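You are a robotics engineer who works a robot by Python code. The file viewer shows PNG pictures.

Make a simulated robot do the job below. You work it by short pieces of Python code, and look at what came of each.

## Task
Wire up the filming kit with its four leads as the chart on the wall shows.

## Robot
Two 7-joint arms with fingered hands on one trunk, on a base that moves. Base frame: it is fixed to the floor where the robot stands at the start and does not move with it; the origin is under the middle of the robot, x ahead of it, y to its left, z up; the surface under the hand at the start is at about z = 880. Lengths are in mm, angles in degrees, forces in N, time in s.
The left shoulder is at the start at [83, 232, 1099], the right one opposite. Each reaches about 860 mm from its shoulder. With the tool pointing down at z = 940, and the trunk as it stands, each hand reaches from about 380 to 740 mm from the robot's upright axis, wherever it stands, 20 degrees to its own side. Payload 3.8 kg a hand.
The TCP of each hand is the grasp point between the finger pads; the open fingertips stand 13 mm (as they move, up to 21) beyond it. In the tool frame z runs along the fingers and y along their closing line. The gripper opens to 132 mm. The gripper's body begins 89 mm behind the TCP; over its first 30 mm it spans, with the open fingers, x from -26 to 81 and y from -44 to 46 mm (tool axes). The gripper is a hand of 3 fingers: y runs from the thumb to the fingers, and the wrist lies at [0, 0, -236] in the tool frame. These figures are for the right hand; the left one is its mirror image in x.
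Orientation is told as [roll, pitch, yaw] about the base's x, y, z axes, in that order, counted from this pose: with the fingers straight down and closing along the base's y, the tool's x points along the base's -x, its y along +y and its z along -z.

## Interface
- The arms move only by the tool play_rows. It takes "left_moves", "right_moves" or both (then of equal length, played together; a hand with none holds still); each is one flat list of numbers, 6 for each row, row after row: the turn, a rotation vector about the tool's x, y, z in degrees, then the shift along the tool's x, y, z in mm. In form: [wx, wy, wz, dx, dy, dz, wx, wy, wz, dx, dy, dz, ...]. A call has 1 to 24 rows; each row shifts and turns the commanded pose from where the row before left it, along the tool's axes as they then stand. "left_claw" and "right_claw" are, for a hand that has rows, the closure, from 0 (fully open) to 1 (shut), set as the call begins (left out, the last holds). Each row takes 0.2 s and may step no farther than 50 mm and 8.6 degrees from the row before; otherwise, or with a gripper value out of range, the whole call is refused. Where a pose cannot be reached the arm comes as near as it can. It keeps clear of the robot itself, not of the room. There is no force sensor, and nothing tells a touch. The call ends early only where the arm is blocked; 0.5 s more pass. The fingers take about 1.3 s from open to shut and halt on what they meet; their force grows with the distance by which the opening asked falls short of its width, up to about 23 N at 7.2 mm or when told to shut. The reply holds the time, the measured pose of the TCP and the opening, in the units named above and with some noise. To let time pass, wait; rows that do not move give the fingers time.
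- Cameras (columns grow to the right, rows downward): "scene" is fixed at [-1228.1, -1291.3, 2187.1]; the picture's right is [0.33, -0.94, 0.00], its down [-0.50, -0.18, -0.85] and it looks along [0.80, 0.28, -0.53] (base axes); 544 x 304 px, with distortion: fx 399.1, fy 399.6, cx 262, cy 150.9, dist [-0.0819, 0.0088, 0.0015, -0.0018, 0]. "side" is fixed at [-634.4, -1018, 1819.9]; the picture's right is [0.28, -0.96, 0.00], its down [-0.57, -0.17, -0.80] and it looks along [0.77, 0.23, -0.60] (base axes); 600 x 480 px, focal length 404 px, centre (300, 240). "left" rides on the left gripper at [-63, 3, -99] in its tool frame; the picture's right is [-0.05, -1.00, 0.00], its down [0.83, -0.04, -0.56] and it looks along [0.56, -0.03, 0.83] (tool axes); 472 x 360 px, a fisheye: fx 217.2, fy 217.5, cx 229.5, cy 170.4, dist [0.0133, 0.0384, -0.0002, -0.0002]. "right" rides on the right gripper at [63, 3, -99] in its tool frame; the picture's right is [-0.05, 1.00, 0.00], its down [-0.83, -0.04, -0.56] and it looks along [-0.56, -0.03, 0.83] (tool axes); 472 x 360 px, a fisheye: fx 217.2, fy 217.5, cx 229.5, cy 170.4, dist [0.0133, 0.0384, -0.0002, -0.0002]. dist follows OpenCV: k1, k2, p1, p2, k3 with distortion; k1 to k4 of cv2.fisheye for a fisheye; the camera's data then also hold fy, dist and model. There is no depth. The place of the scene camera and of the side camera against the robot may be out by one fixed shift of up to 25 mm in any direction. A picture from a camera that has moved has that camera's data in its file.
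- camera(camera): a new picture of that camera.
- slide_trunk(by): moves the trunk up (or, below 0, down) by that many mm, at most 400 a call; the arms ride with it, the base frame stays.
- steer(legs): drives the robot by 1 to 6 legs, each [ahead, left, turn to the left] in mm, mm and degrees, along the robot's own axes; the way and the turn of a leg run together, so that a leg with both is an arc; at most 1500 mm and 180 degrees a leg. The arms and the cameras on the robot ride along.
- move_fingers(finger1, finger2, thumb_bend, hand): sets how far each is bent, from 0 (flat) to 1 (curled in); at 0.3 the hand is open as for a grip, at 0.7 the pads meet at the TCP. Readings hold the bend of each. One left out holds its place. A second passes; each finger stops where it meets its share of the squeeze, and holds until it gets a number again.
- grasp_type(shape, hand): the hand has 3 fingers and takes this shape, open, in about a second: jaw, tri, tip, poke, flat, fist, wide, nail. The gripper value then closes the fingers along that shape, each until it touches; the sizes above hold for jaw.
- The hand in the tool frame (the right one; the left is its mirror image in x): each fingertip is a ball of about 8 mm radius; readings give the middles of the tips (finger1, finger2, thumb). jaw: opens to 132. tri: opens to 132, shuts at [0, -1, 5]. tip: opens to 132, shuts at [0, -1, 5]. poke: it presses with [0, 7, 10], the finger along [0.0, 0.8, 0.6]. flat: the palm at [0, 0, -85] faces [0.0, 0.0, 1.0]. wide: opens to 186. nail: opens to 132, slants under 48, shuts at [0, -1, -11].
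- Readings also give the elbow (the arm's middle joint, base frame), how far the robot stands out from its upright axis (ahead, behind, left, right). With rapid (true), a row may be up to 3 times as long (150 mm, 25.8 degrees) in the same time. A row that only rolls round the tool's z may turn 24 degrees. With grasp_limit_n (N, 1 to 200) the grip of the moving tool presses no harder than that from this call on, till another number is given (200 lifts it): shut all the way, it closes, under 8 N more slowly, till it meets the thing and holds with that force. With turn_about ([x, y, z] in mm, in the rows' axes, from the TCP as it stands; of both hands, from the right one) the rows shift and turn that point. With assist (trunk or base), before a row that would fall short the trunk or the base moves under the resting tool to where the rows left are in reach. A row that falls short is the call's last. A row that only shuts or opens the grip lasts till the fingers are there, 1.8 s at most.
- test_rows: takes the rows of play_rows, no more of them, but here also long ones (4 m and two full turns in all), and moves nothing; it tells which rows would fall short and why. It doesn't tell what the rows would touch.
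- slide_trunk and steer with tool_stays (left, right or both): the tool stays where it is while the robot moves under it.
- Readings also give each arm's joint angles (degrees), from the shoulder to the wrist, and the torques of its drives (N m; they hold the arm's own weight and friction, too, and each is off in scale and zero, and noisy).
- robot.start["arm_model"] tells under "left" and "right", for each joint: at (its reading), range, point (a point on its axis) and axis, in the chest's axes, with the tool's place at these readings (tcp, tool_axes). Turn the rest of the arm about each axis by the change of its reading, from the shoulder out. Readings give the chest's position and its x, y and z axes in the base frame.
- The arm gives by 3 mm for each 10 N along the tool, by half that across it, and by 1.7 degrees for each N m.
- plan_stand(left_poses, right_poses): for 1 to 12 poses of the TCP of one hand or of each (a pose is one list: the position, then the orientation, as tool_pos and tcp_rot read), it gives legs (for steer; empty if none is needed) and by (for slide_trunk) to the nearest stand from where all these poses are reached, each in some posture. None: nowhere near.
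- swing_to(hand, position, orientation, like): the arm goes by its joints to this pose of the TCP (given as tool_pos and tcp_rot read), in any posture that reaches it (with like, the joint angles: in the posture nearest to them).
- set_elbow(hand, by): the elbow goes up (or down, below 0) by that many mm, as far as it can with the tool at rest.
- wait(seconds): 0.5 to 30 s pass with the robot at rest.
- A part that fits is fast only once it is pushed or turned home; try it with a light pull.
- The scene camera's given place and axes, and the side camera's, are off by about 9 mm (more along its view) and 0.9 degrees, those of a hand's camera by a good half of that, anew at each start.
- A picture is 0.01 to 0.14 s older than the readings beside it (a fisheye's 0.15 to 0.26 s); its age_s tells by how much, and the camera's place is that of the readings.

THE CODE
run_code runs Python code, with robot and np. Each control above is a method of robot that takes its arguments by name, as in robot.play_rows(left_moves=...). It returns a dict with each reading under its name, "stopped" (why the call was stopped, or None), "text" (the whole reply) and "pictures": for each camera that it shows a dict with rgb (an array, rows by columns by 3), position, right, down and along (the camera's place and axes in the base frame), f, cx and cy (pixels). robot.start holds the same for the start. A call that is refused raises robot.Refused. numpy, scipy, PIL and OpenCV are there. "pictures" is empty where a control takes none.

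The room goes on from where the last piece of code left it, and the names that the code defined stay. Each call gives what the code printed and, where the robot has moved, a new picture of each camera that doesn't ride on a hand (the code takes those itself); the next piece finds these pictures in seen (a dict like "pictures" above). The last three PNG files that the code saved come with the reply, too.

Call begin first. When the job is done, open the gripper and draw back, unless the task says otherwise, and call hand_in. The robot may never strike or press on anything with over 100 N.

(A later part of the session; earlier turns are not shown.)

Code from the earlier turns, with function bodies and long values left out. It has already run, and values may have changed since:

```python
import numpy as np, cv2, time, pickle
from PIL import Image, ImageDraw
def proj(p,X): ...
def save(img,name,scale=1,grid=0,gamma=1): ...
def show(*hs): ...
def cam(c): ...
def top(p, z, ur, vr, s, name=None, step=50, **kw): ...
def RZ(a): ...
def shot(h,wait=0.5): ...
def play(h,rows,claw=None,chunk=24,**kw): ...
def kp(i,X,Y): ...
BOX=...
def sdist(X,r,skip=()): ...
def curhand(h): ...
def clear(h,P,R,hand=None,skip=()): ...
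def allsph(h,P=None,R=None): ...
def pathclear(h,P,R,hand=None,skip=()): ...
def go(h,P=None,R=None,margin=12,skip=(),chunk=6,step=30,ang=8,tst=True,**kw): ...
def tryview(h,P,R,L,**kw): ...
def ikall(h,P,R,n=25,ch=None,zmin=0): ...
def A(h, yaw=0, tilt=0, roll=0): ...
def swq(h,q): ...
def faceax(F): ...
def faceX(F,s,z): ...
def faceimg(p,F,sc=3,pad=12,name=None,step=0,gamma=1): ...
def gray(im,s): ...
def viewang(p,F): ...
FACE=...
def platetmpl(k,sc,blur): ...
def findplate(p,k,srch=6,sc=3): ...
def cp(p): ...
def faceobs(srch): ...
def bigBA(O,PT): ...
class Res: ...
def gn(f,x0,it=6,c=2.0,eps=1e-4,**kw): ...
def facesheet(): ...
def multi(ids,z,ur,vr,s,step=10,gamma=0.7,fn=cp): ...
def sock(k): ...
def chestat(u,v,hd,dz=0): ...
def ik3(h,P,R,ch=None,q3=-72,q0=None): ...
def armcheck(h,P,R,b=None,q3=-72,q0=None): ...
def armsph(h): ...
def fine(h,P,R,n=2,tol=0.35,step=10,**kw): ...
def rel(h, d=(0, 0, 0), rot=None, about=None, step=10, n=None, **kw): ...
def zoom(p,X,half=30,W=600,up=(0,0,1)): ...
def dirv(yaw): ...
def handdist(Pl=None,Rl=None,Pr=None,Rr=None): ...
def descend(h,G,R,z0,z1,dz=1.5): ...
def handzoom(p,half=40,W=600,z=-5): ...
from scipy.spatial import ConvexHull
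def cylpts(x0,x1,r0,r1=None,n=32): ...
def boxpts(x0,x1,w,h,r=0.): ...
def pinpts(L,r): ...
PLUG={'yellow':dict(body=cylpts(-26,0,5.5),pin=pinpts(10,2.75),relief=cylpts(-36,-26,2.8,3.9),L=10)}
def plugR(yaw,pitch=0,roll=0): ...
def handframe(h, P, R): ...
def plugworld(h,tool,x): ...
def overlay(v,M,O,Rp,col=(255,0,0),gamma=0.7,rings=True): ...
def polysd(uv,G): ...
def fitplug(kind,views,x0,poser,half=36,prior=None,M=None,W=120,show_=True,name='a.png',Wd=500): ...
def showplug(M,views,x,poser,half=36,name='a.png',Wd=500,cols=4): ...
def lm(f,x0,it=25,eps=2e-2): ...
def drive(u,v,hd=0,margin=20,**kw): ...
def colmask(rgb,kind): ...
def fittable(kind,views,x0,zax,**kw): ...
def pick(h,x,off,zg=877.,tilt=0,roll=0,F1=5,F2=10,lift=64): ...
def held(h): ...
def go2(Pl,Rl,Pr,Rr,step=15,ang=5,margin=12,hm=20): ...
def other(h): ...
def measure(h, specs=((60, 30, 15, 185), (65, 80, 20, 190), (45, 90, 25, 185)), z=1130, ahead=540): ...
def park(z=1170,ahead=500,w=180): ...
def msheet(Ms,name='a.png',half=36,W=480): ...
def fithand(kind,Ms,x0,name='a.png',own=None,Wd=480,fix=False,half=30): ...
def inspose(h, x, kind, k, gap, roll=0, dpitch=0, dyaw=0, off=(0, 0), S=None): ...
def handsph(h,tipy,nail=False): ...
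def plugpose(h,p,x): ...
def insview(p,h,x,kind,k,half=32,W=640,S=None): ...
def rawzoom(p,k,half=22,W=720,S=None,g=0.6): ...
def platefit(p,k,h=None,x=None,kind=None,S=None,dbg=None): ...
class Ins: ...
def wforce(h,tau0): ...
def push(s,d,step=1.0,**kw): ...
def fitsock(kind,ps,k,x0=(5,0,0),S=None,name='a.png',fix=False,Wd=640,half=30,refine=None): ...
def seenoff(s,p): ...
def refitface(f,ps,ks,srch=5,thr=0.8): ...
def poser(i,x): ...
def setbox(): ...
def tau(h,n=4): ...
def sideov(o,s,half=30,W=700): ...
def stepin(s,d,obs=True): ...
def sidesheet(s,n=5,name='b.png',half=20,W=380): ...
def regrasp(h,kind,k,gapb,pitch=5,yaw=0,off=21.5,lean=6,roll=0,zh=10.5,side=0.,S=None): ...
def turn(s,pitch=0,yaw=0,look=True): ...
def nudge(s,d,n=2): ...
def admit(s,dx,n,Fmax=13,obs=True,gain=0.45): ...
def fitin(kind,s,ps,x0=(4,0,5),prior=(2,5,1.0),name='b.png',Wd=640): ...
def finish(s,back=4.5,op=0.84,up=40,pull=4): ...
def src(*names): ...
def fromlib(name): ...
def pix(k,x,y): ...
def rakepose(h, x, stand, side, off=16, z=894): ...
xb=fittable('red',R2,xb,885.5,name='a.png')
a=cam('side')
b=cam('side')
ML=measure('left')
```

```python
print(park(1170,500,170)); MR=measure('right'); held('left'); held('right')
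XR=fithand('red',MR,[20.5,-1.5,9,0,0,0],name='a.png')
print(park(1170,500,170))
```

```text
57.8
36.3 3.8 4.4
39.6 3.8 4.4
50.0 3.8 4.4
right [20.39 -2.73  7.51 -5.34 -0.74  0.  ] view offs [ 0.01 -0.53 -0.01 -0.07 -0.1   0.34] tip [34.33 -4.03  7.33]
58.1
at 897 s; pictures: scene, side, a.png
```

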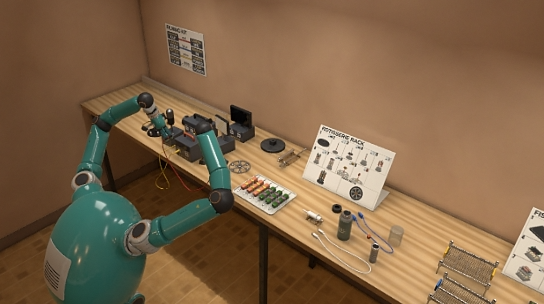

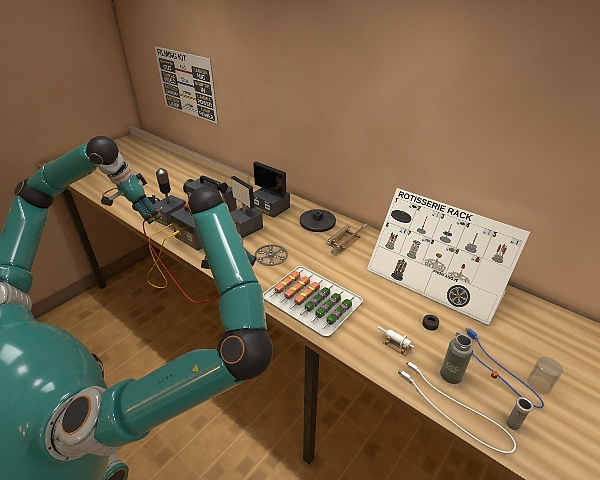

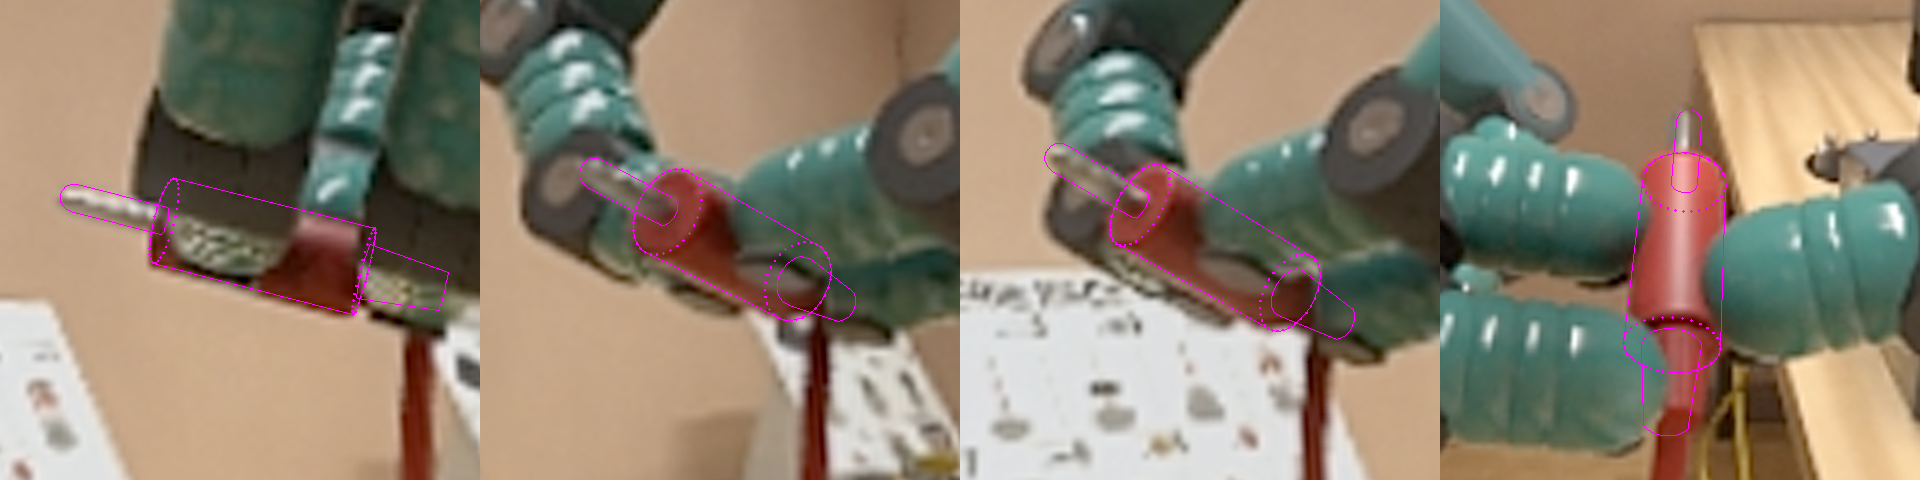

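```python
_colmask0=colmask
def colmask(rgb,kind):
    m,fg=_colmask0(rgb,kind)
    if kind=='red':
        f=rgb.astype(np.float32)+2; r,g,b=f[...,0],f[...,1],f[...,2]
        m2=np.clip((b/g-0.88)/0.06+0.5,0,1)*np.clip((r/g-1.25)/0.1+0.5,0,1)
        m=np.maximum(np.clip((0.56-g/r)/0.25+0.5,0,1),m2); fg=fg&(m<0.5)
    return m,fg
XR=fithand('red',MR,[20.5,-1.5,9,0,0,0],name='a.png'); XL=fithand('red',ML,[20.5,1.5,9,0,0,0],name='b.png')
ims=[]
for M,x in((ML,XL),(MR,XR)):
    p=M[-1][1]; O,Rp=plugworld(p['hand'],p['toolf'],x); v=zoom(p,O+Rp@[-10,0,0],30,480); m,fg=colmask(v['rgb'],'red')
    ims+=[v['rgb'],(np.stack([m,fg*0.5,fg*0.5],-1)*255).astype(np.uint8)]
save(np.hstack(ims),'c.png')
```

```text
right [20.8  -2.83  7.74 -5.34  0.47  0.  ] view offs [-0.11 -0.52  0.05 -0.08  0.    0.38] tip [34.74 -4.13  7.86]
left [20.09  3.    9.9   3.01  3.78  0.  ] view offs [ 0.21  0.21 -0.1  -0.03 -0.25 -0.17] tip [34.04  3.73 10.83]
at 897 s; pictures: a.png, b.png, c.png
```

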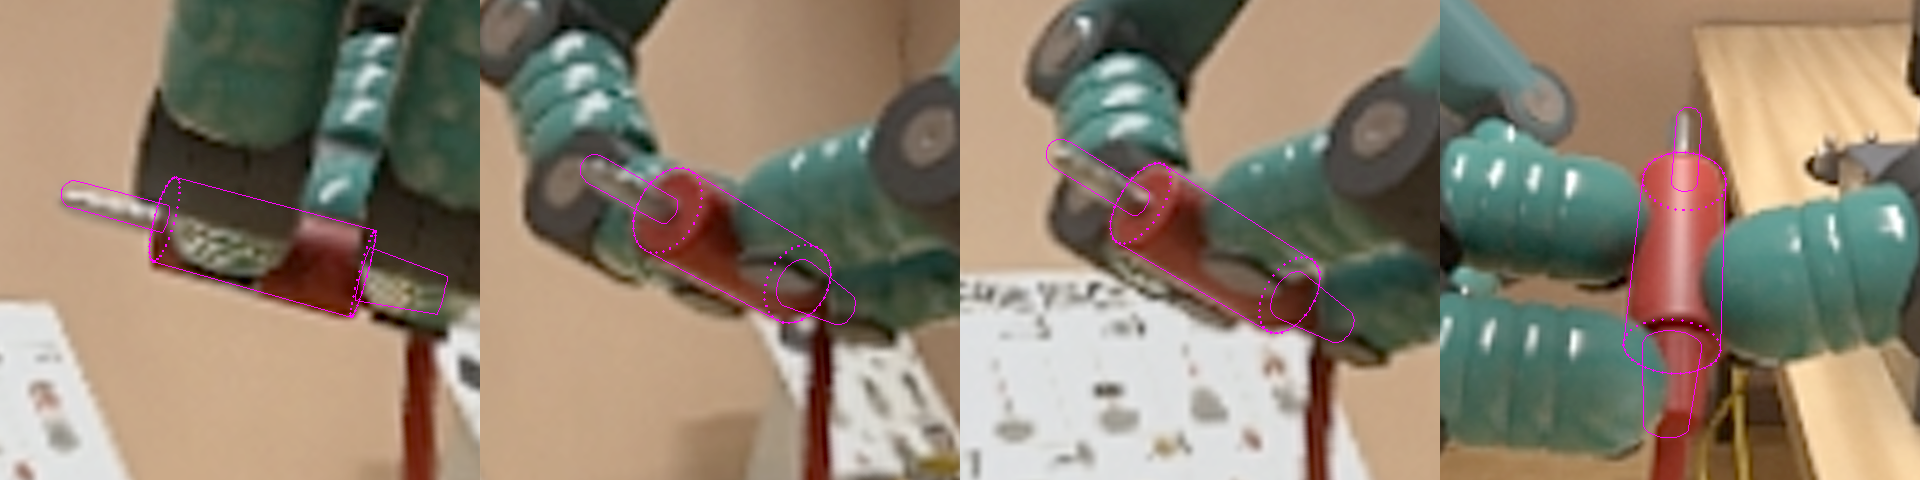

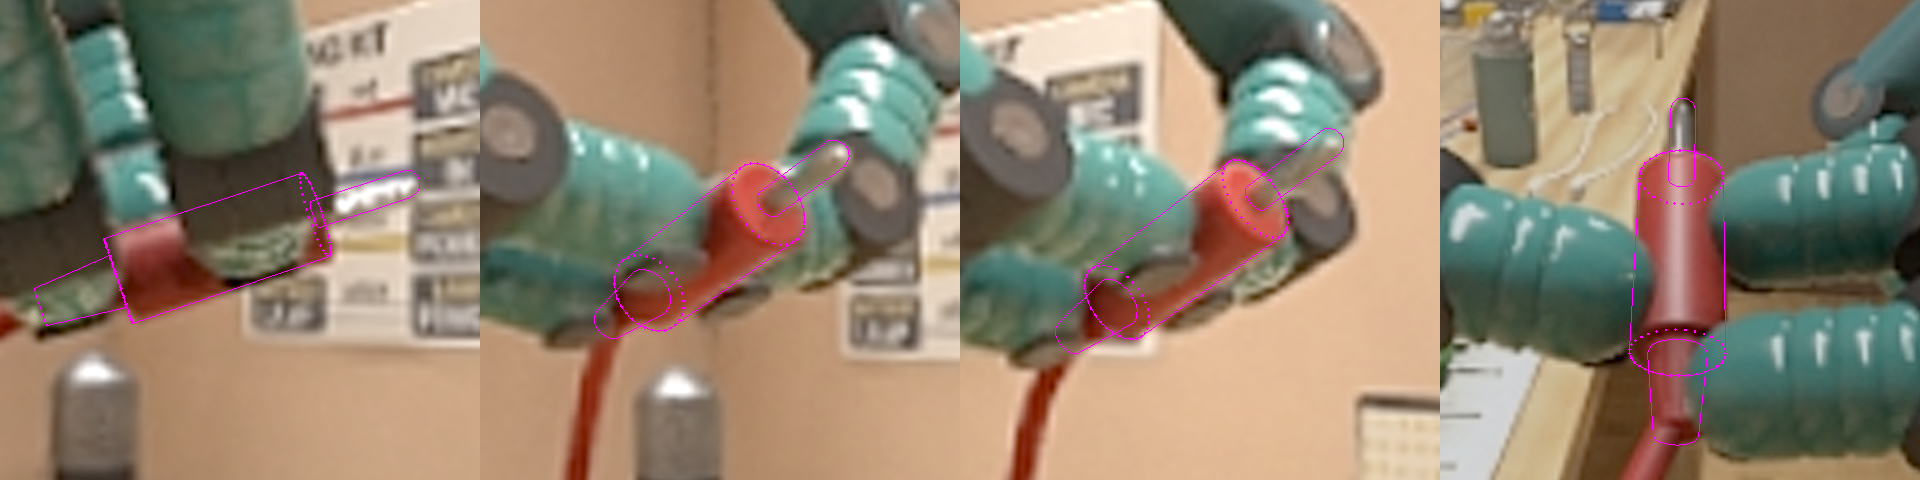

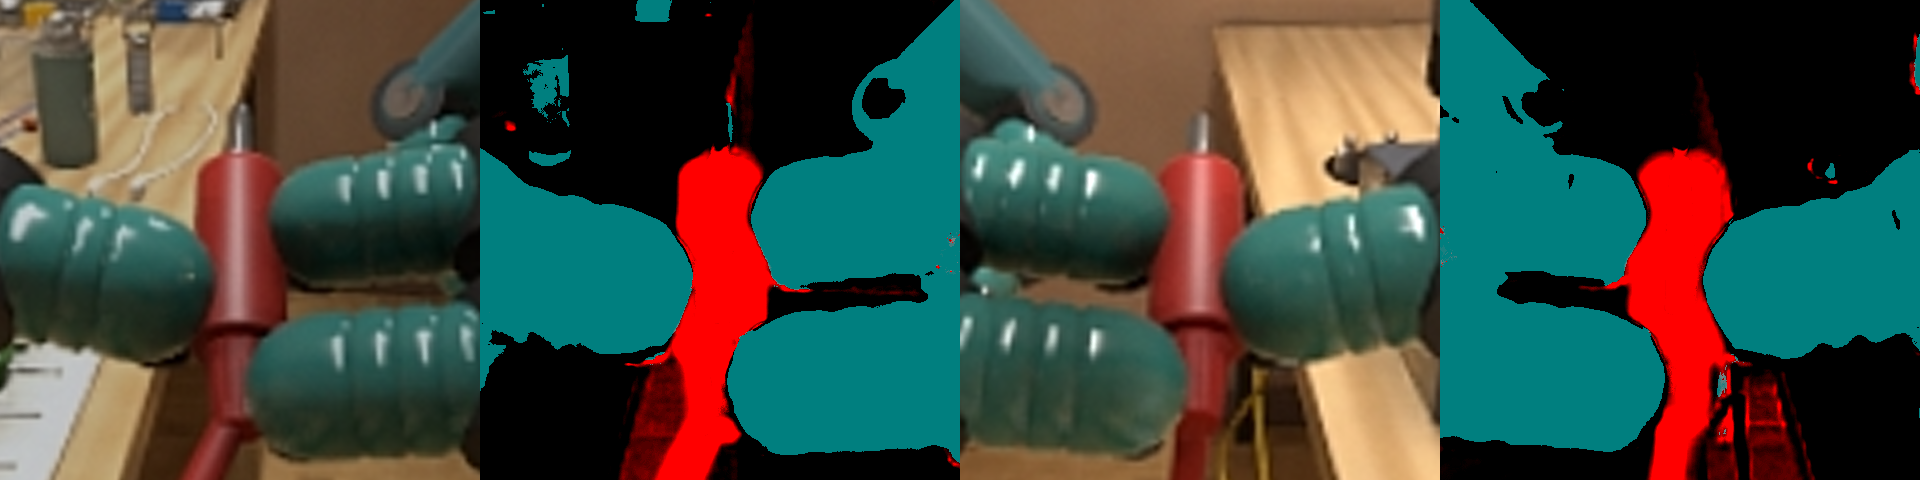

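```python
lib11='''
from scipy.ndimage import map_coordinates, gaussian_filter
def fingersph(ph):
    h=ph['hand']; t=ph['tips']; nail=t[:,2].mean()<-4; S=handsph(h,float(np.abs(t[:,1]).mean()),bool(nail)); S=S[S[:,2]>-80].copy()
    for tp_ in t:
        k=(np.abs(S[:,0]-tp_[0])<5)&(np.sign(S[:,1])==np.sign(tp_[1]))
        if k.any():
            i=np.where(k)[0]; j=i[np.argmax(S[i,2])]; S[i,:3]+=tp_-S[j,:3]
    P,R=ph['toolf']; return np.c_[P+S[:,:3]@R.T,S[:,3]]
def parts(M): return [k for k in M if k not in('L',) and not k.startswith('_')]
def edgepts(M,O,Rp,v,occ=None,ds=0.8,mg=0.6):
    Cl=Rp.T@(v['position']-O); out=[]; EQ=M.setdefault('_eq',{k:ConvexHull(M[k]).equations for k in parts(M)})
    for k in parts(M):
        V=M[k]; uv=proj(v,O+V@Rp.T); hv=ConvexHull(uv).vertices; cen=uv[hv].mean(0); segs=[(a,b,1.) for a,b in zip(hv,np.roll(hv,-1))]
        if k=='body':
            n=len(V)//2; hs=set(hv.tolist())
            for s0,vis in((0,Cl[0]<V[0,0]),(n,Cl[0]>V[n,0])):
                if vis: segs+=[(s0+i,s0+(i+1)%n,0.6) for i in range(n) if not(s0+i in hs and s0+(i+1)%n in hs)]
        for a,b,w in segs:
            l=np.linalg.norm(V[a]-V[b]); t=uv[b]-uv[a]; lp=np.linalg.norm(t)
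            if lp<1e-3: continue
            nn=np.array([t[1],-t[0]])/lp; nn*=np.sign(nn@((uv[a]+uv[b])/2-cen)) or 1; m=max(1,int(round(l/ds)))
            for f in(np.arange(m)+.5)/m: out.append(np.r_[V[a]+(V[b]-V[a])*f,nn,w*min(1,lp/m/2.0),parts(M).index(k)])
    E=np.array(out); ok=np.ones(len(E),bool); D=Cl-E[:,:3]; D/=np.linalg.norm(D,axis=1)[:,None]
    for i,k in enumerate(parts(M)):
        eq=EQ[k]; num=-(E[:,:3]@eq[:,:3].T+eq[:,3]-0.25); den=D@eq[:,:3].T
        with np.errstate(divide='ignore',invalid='ignore'): t=num/den
        lo=np.where(den<-1e-9,t,-1e9).max(1); hi=np.where(den>1e-9,t,1e9).min(1); par=((np.abs(den)<=1e-9)&(num<0)).any(1)
        ok&=~((E[:,6]!=i)&(hi>np.maximum(lo,0))&~par)
    if occ is not None:
        X=O+E[:,:3]@Rp.T; Dw=D@Rp.T; C=occ[None,:,:3]-X[:,None]; t=np.maximum((C*Dw[:,None]).sum(2),0)
        ok&=(np.linalg.norm(C-t[...,None]*Dw[:,None],axis=2)-occ[:,3]).min(1)>mg
    return E[ok]
def fitedge(kind,views,x0,poser,prior,occs=None,half=30,W=200,rngs=(7,5,3.5,2.5,2.5),M=None,name='a.png',Wd=480,wv=None,show_=True,cx=-10):
    M=M or PLUG[kind]; x0=np.array(x0,float); x=x0.copy(); prior=np.array(prior,float); Vs=[]
    for i,p in enumerate(views):
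        O,Rp=poser(i,x); v=zoom(p,O+Rp@[cx,0,0],half,W); f=np.sqrt(v['rgb'].astype(np.float32)+4)*12
        f=np.stack([f.mean(2),(f[...,0]-f[...,1])*1.3,(f[...,2]-f[...,1])*1.3],-1); f=gaussian_filter(f,(.8,.8,0))
        r=v['rgb'].astype(np.float32); teal=(r[...,1]>r[...,0]*1.08)&(r[...,2]<r[...,1]*1.15); Vs.append((v,f,teal))
    for rg in rngs:
        obs=[]
        for i,(v,f,teal) in enumerate(Vs):
            O,Rp=poser(i,x); E=edgepts(M,O,Rp,v,None if occs is None else occs[i]); uv=proj(v,O+E[:,:3]@Rp.T); s=np.arange(-rg-1,rg+1.01,0.25)
            Q=uv[:,None]+s[None,:,None]*E[:,None,3:5]; pr=np.stack([map_coordinates(f[...,c],[Q[...,1],Q[...,0]],order=1,mode='nearest') for c in range(3)],-1)
            g=np.linalg.norm(pr[:,8:]-pr[:,:-8],axis=2)/2; sc=s[4:-4]; pk=np.zeros_like(g,bool); pk[:,1:-1]=(g[:,1:-1]>=g[:,:-2])&(g[:,1:-1]>=g[:,2:])
            sco=np.where(pk,np.sqrt(g)*np.exp(-(sc/(rg*0.9))**2),0); j=sco.argmax(1); gm=g[np.arange(len(j)),j]; d=sc[j]
            inn=uv+(d-2.5)[:,None]*E[:,3:5]; bad=map_coordinates(teal.astype(np.float32),[inn[:,1],inn[:,0]],order=1,mode='nearest')>0.5
            w=E[:,5]*np.clip((gm-1.2)/4,0,1)*(sco.max(1)>0)*~bad*(1 if wv is None else wv[i]); k=w>0.02
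            obs.append((v,E[k,:3],E[k,3:5],uv[k]+d[k,None]*E[k,3:5],w[k]))
        def fn(y):
            r=[]
            for i,(v,X,n,q,w) in enumerate(obs):
                if not len(X): continue
                O,Rp=poser(i,y); e=((proj(v,O+X@Rp.T)-q)*n).sum(1); c=max(0.6,rg/4); r.append(np.sqrt(w)*np.sign(e)*c*np.sqrt(np.log1p((e/c)**2)))
            return np.r_[np.concatenate(r),(y-x0)/prior]
        x=lm(fn,x,it=8).x
    if show_:
        ims=[]
        for i,(v,X,n,q,w) in enumerate(obs):
            O,Rp=poser(i,x); vv=zoom(views[i],O+Rp@[cx,0,0],half,Wd); im=Image.fromarray((255*(vv['rgb']/255.)**0.7).astype(np.uint8)); d=ImageDraw.Draw(im)
            E=edgepts(M,O,Rp,vv,None if occs is None else occs[i])
            for a in proj(vv,O+E[:,:3]@Rp.T): d.ellipse([a[0]-.9,a[1]-.9,a[0]+.9,a[1]+.9],fill=(255,255,0) if kind.startswith(('red','blue')) else (255,0,255))
            ims.append(np.array(im))
        c=min(4,len(ims))
        while len(ims)%c: ims.append(np.zeros_like(ims[0]))
        save(np.vstack([np.hstack(ims[i:i+c]) for i in range(0,len(ims),c)]),name)
    return x
def fithand2(kind,Ms,x0,name='a.png',own=None,rollp=None,**kw):
    h=Ms[0][1]['hand']; own=own or [m[1] for m in Ms[-2:]]; n=len(Ms)
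    views=[m[0] for m in Ms]+own; hp=[m[1] for m in Ms]+own
    def poser(i,x):
        O,Rp=plugworld(h,hp[i]['toolf'],x)
        if i<n: O=O+views[i]['right']*x[6+2*i]+views[i]['down']*x[7+2*i]
        return O,Rp
    x0=np.r_[x0[:6],np.zeros(2*n)]
    x=fitedge(kind,views,x0,poser,[3,3,3,10,10,rollp or (0.02 if kind in('yellow','red') else 6)]+[0.25]*(2*n),[fingersph(q) for q in hp],name=name,**kw)
    print(h,x[:6].round(2),'view offs',x[6:].round(2),'tip',(x[:3]+plugR(*x[3:6])@[PLUG[kind]['L'],0,0]).round(2)); return x
'''
exec(lib11)
t0=time.time()
XR2=fithand2('red',MR,[20.5,-2.5,7.6,-3,0,0],name='a.png',own=[MR[-1][1]]); XL2=fithand2('red',ML,XL,name='b.png',own=[ML[-1][1]]); print(time.time()-t0)
```

```text
right [20.93 -2.12  7.25 -1.93 -0.76  0.  ] view offs [-0.31 -0.47  0.12 -0.3   0.1   0.28] tip [34.92 -2.59  7.07]
left [20.12  3.35  9.56  3.41  2.41  0.  ] view offs [-0.01  0.28  0.03 -0.03  0.1  -0.35] tip [34.08  4.18 10.15]
4.951507568359375
at 897 s; pictures: a.png, b.png
```

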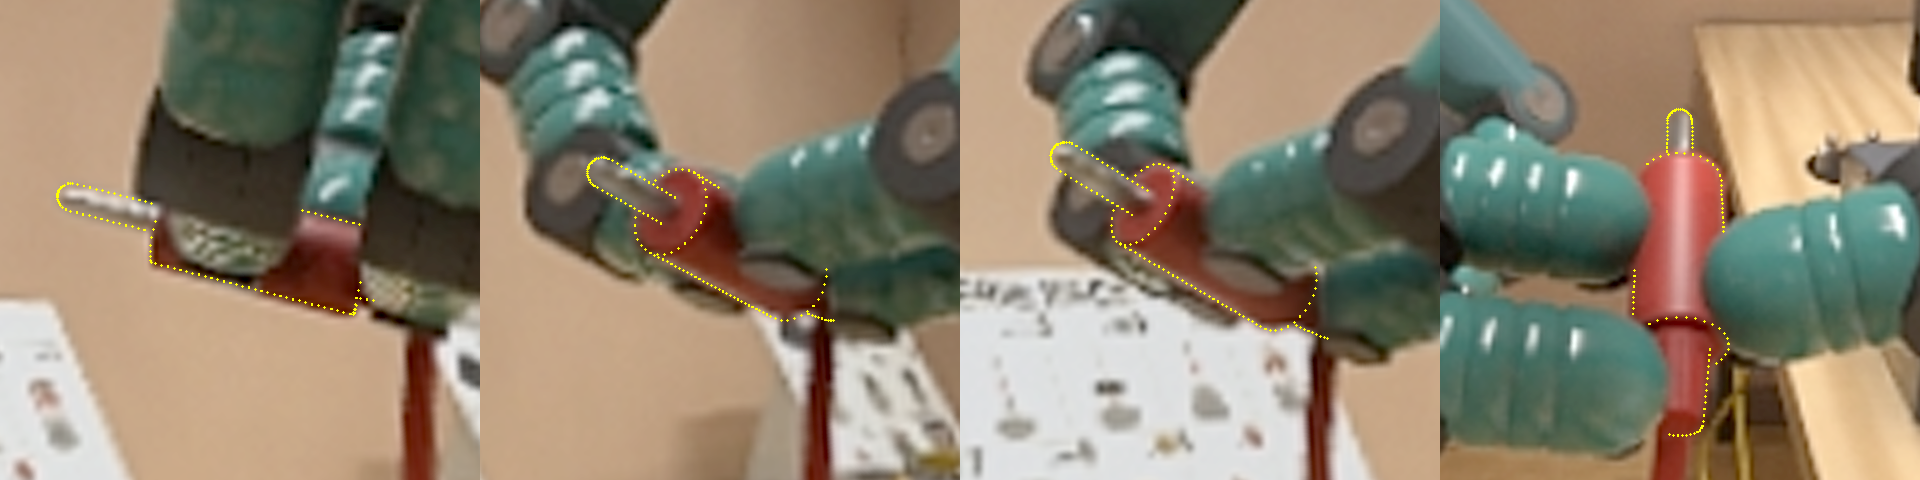

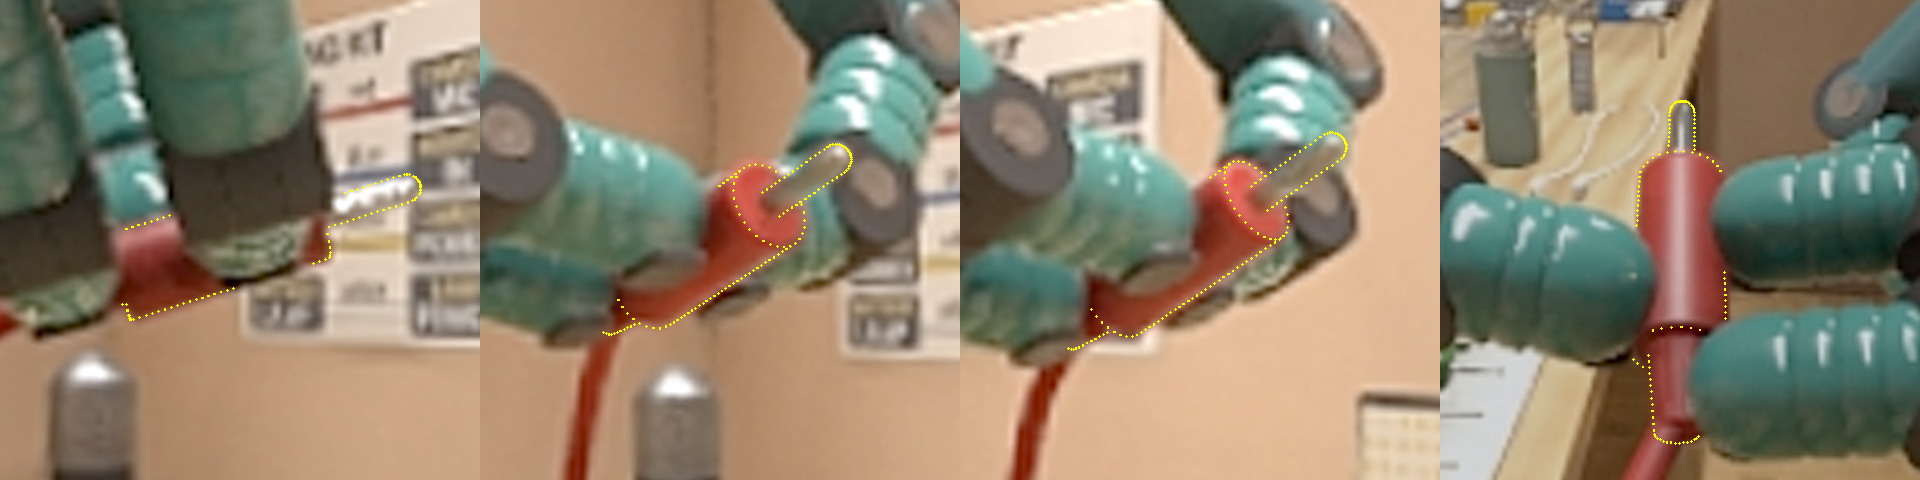

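```python
XR=XR2[:6].copy(); XL=XL2[:6].copy()
for roll in(20,25,30,35):
    for gap in(8,-14):
        P,R=inspose('left',XL,'red','cam_mic',gap,roll); print(roll,gap,P.round(),clear('left',P,R,skip=('table',)),clear('left',P,R,skip=('table','cam')),clear('left',P,R,skip=('table','cam','mic')),armcheck('left',P,R,(20,120,0)))
for gap in(8,-14):
    P,R=inspose('right',XR,'red','mic_out',gap,0); print(gap,P.round(),clear('right',P,R,skip=('table',)),clear('right',P,R,skip=('table','mic')),armcheck('right',P,R,(-60,250,0)))
print(armcheck('right',[400,170,1150],A('right',30,10),(20,120,0)),armcheck('right',[380,130,1000],A('right',30,10),(20,120,0)))
drive(-200,130,0); held('left'); held('right'); show()
```

```text
20 8 [636. 133. 918.] (-3.8, 'mic', [-12, 37, -24]) (-3.8, 'mic', [-12, 37, -24]) (-1.8, 'michead', [-63, 10, -101]) ([115, 42, -72, 64, 108, -81, -45], np.float64(0.0), [424.0, 415.0, 1114.0], 48, 'michead')
20 -14 [658. 134. 918.] (-1.1, 'cam', [12, 49, -51]) (10.2, 'michead', [-70, 10, -110]) (10.2, 'michead', [-70, 10, -110]) ([116, 38, -72, 55, 108, -83, -50], np.float64(0.0), [428.0, 393.0, 1113.0], 59, 'michead')
25 8 [636. 133. 918.] (-3.6, 'mic', [-12, 37, -24]) (-3.6, 'mic', [-12, 37, -24]) (5.4, 'michead', [-63, 10, -101]) ([114, 44, -72, 66, 111, -77, -47], np.float64(0.0), [421.0, 431.0, 1110.0], 59, 'michead')
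25 -14 [658. 133. 918.] (-0.9, 'cam', [12, 49, -51]) (16.8, 'michead', [-70, 10, -110]) (16.8, 'michead', [-70, 10, -110]) ([115, 40, -72, 57, 112, -79, -52], np.float64(0.0), [426.0, 410.0, 1109.0], 72, 'michead')
30 8 [636. 132. 919.] (-3.2, 'mic', [-12, 33, -20]) (-3.2, 'mic', [-12, 33, -20]) (12.5, 'michead', [-63, 10, -101]) ([112, 46, -72, 68, 115, -73, -49], np.float64(0.0), [418.0, 445.0, 1105.0], 72, 'michead')
30 -14 [658. 133. 919.] (-0.6, 'cam', [12, 52, -45]) (18.6, 'mic', [-12, 37, -24]) (22.3, 'lens', [0, -18, -112]) ([113, 43, -72, 59, 115, -75, -54], np.float64(0.0), [423.0, 425.0, 1104.0], 85, 'michead')
35 8 [636. 131. 919.] (-3.0, 'mic', [-12, 33, -20]) (-3.0, 'mic', [-12, 33, -20]) (19.6, 'michead', [-63, 10, -101]) ([111, 49, -72, 70, 119, -69, -52], np.float64(0.0), [414.0, 458.0, 1100.0], 85, 'michead')
35 -14 [658. 132. 919.] (-0.2, 'cam', [12, 52, -45]) (18.0, 'lens', [0, -18, -112]) (18.0, 'lens', [0, -18, -112]) ([111, 45, -72, 61, 120, -72, -56], np.float64(0.0), [420.0, 438.0, 1099.0], 98, 'michead')
8 [466. 125. 917.] (23.1, 'mic', [-12, 31, -16]) (31.9, 'michead', [-30, 0, -112]) ([114, 58, -72, 97, 98, -93, -32], np.float64(0.0), [312.0, -133.0, 1132.0], 38, 'michead')
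-14 [488. 127. 917.] (1.1, 'mic', [-12, 31, -16]) (10.0, 'michead', [-30, 0, -112]) ([114, 56, -72, 91, 97, -93, -36], np.float64(0.0), [319.0, -121.0, 1130.0], 19, 'michead')
([153, 42, -72, 94, 121, -97, -29], np.float64(0.0), [352.0, -139.0, 1305.0], 263, 'michead') ([135, 48, -72, 122, 107, -86, -15], np.float64(0.0), [393.0, -186.0, 1227.0], 181, 'michead')
left pos [ 300.   302.4 1171. ] rpy [  0.3  19.7 160.5] open 4.4 q [136, 72, -61, 98, 107, -104, -48] elb [ 101.  560. 1240.]
right pos [ 299.   -33.9 1169.7] rpy [ -0.  -19.9  20.1] open 3.8 q [143, 74, -72, 98, 110, -99, -49] elb [  89. -293. 1257.]
base [-198.  132.] 0.0 trunk [-380.0, 101.0] t 901.6
at 902 s; pictures: scene, side
```

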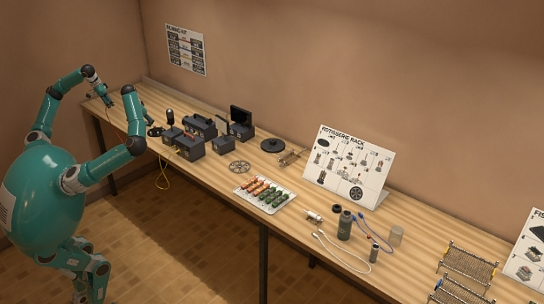

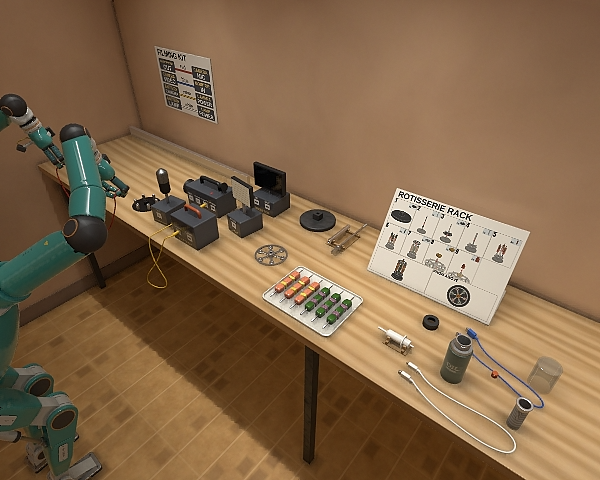

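```python
drive(-70,130,0); held('left'); held('right')
print(go2([530,260,1160],A('left',0,15,15),[370,130,1130],A('right',25,10),step=15,ang=5))
drive(20,130,0,tool_stays='both')
print(go2([625,225,1110],A('left',0,0,25),[385,175,1090],A('right',30,5),step=15,ang=5)); held('left'); held('right')
LC=[shot('left')]; r_=shot('right',0); show()
save(np.hstack([LC[0]['rgb'],r_['rgb']])[::-1,::-1],'a.png',1.8,gamma=0.7)
```

```text
120.2
121.0
left pos [ 623.7  225.  1109.4] rpy [ 24.9   0.3 179.9] open 4.4 q [126, 52, -61, 60, 113, -99, -45] elb [ 397.  469. 1188.]
right pos [ 385.7  176.5 1091.1] rpy [ 0.1 -4.9 30. ] open 3.8 q [146, 43, -72, 102, 121, -94, -25] elb [ 376. -132. 1278.]
base [ 19. 134.] 0.1 trunk [-380.0, 101.0] t 912.9
at 913 s; pictures: scene, side, a.png
```

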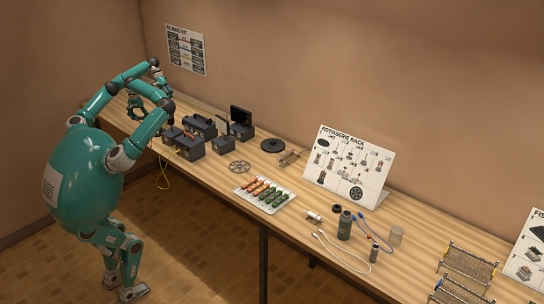

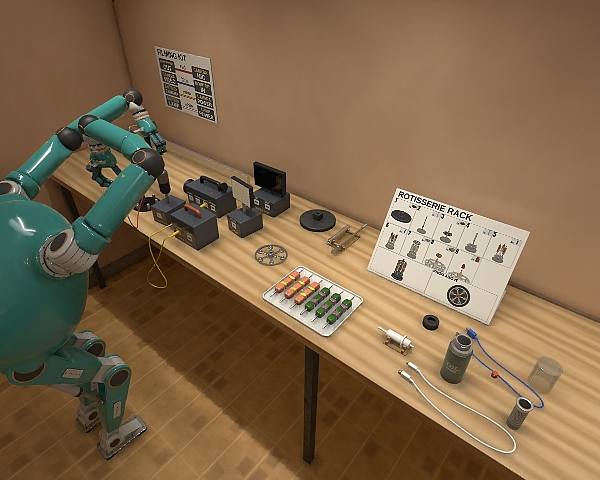

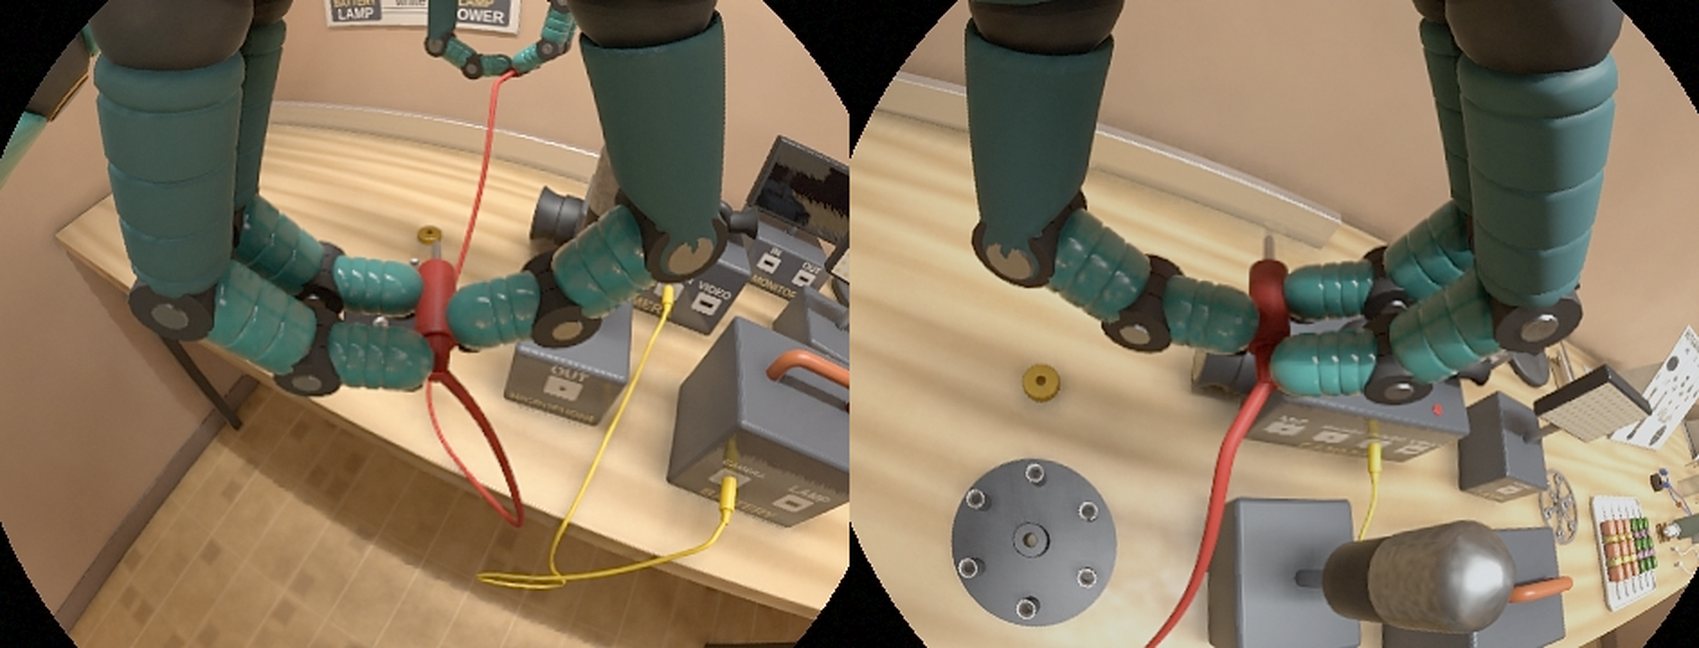

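```python
print(go2([620,205,1030],A('left',0,0,25),[375,165,1020],A('right',30,0),step=12,ang=5)); LC.append(shot('left'))
go('left',[635,190,995],A('left',0,0,28),step=10,margin=8); LC.append(shot('left'))
go('left',[640,165,985],A('left',2,0,30),step=10,margin=6); LC.append(shot('left')); held('left'); held('right')
save(np.hstack([p['rgb'][::-1,::-1] for p in LC[1:]]),'a.png',1.3,gamma=0.7)
x=refitface('cam',LC,['cam_mic','cam_ph','cam_vid'])
ims=[top(p,956,(590,700),(70,200),4.5,None,step=10,gamma=0.6) for p in LC[1:]]
save(np.hstack(ims),'b.png')
b=BOX['mic']; c=np.array([(b[0]+b[1])/2,(b[2]+b[3])/2,0]); print([ (c+RZ(b[6])@[53.5,s*43.5,0]).round(1) for s in(-1,1)])
```

```text
135.6
cam 6 was [680.71  69.23   1.42] now [680.3   69.73   1.94] res 0.48
[array([619.7,  94.4,   0. ]), array([611.3, 181. ,   0. ])]
at 919 s; pictures: scene, side, a.png, b.png
```

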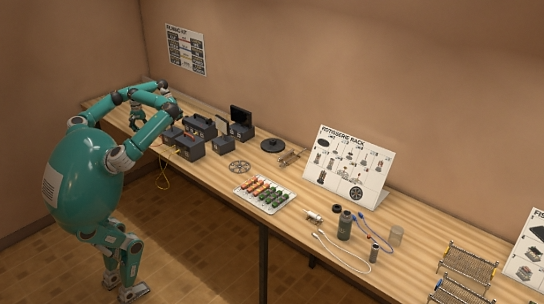

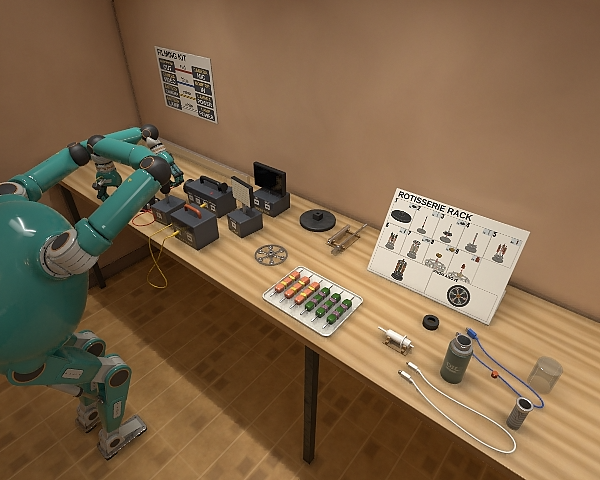

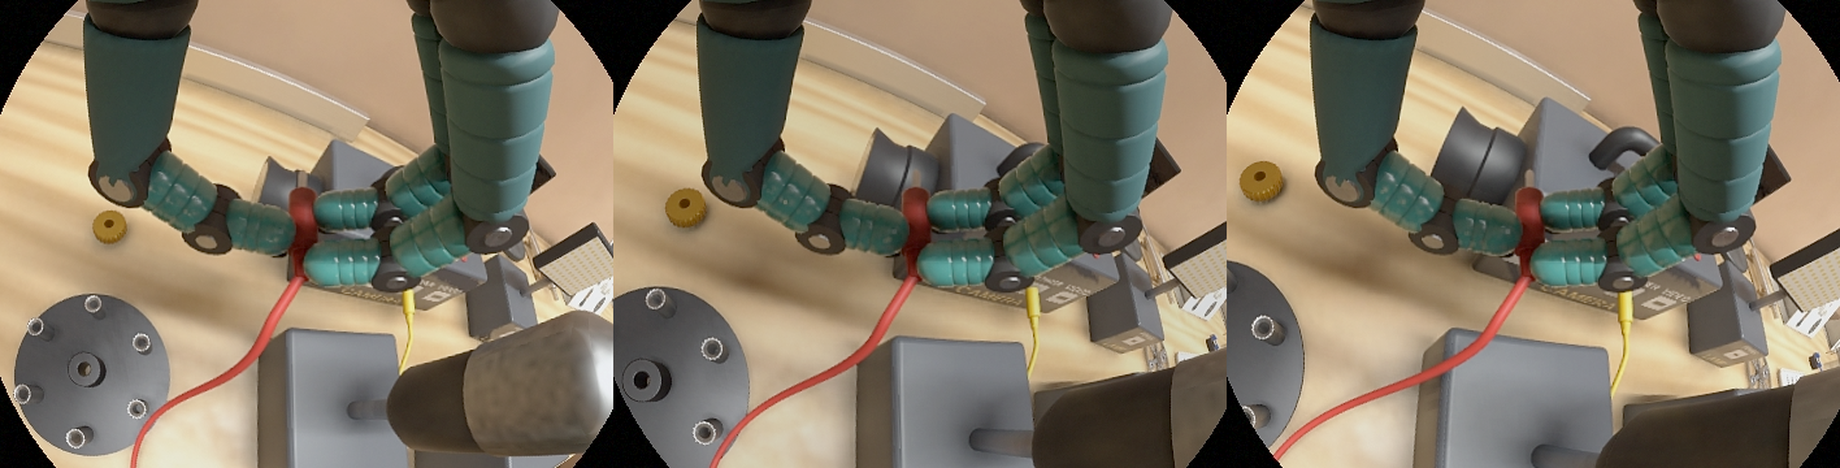

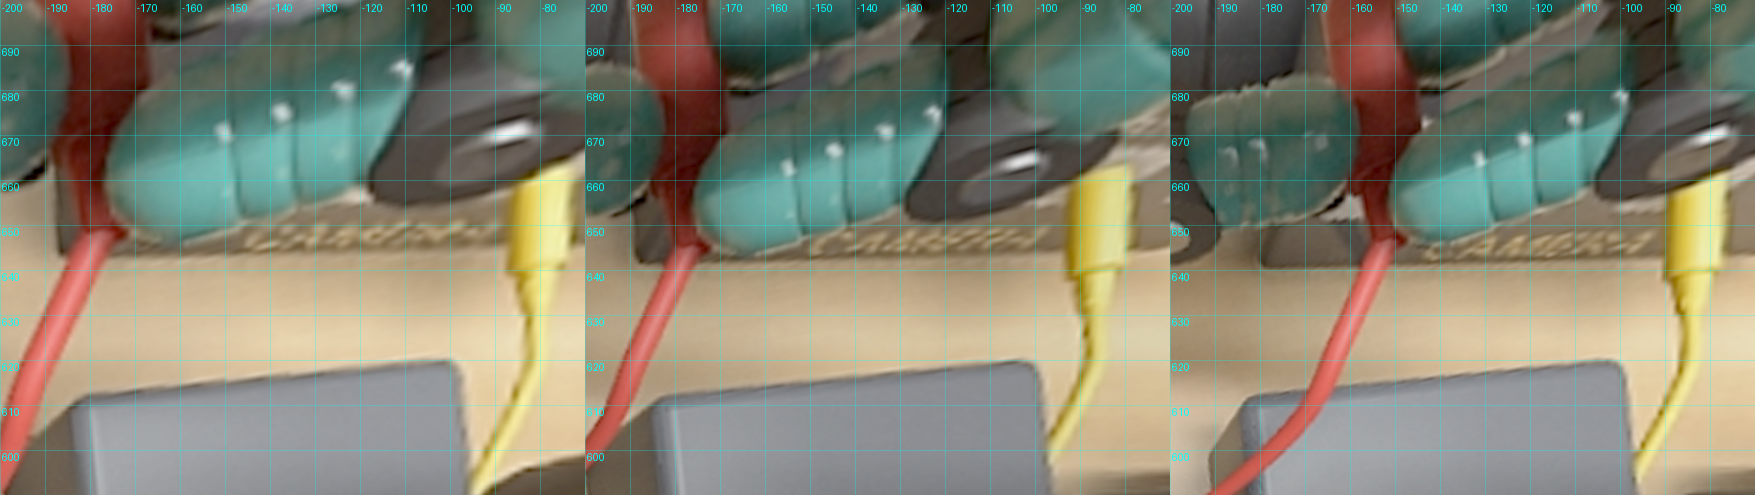

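```python
FACE['cam'].update(u=x[0],v=x[1],yaw=x[2]); setbox(); b=BOX['mic']; BOX['mic']=(b[0],b[1]+1.,b[2],b[3]+1,b[4],b[5],b[6]); print(sock('cam_mic'))
for gap,dy in((4,12),(3,10),(3,14),(1,7),(0,5),(-1.5,2),(-3,0)):
    P,R=inspose('left',XL,'red','cam_mic',gap,30,0,dy); print(gap,dy,P.round(1),clear('left',P,R,skip=('table','cam')),clear('left',P,R,skip=('table','mic','michead')))
P,R=inspose('left',XL,'red','cam_mic',3,30,0,11)
go('left',[P[0]-2,192,985],R,step=10,margin=6)
go('right',[385,165,990],A('right',30,0),step=10)
go('left',[P[0]-2,192,930],R,step=8,margin=5); p=shot('left'); LC.append(p); held('left'); held('right')
save(np.hstack([p['rgb'],shot('right',0)['rgb']])[::-1,::-1],'a.png',1.8,gamma=0.7)
x=refitface('cam',LC,['cam_mic','cam_ph','cam_vid']); print(findplate(p,'cam_mic'))
```

```text
(array([677.92890683, 139.71482866, 925.        ]), np.float64(1.9405253537718412))
4 12 [641.8 125.2 918.5] (-8.1, 'michead', [-63, 10, -101]) (6.2, 'micpost', [-63, 10, -101])
3 10 [642.3 126.4 918.5] (-4.2, 'michead', [-63, 10, -101]) (10.1, 'micpost', [-63, 10, -101])
3 14 [643.3 124.1 918.5] (-11.0, 'michead', [-63, 10, -101]) (3.1, 'micpost', [-63, 10, -101])
1 7 [643.6 128.2 918.5] (2.0, 'michead', [-63, 10, -101]) (10.6, 'cam', [12, 52, -45])
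0 5 [644.3 129.4 918.5] (5.0, 'mic', [-12, 37, -24]) (10.7, 'cam', [12, 52, -45])
-1.5 2 [645.3 131.2 918.5] (5.2, 'mic', [-12, 37, -24]) (10.9, 'cam', [12, 52, -45])
-3 0 [646.5 132.4 918.5] (5.9, 'mic', [-12, 37, -24]) (10.3, 'cam', [12, 49, -51])
cam 7 was [680.3   69.73   1.94] now [680.6   69.58   1.77] res 0.5
None
at 925 s; pictures: scene, side, a.png
```

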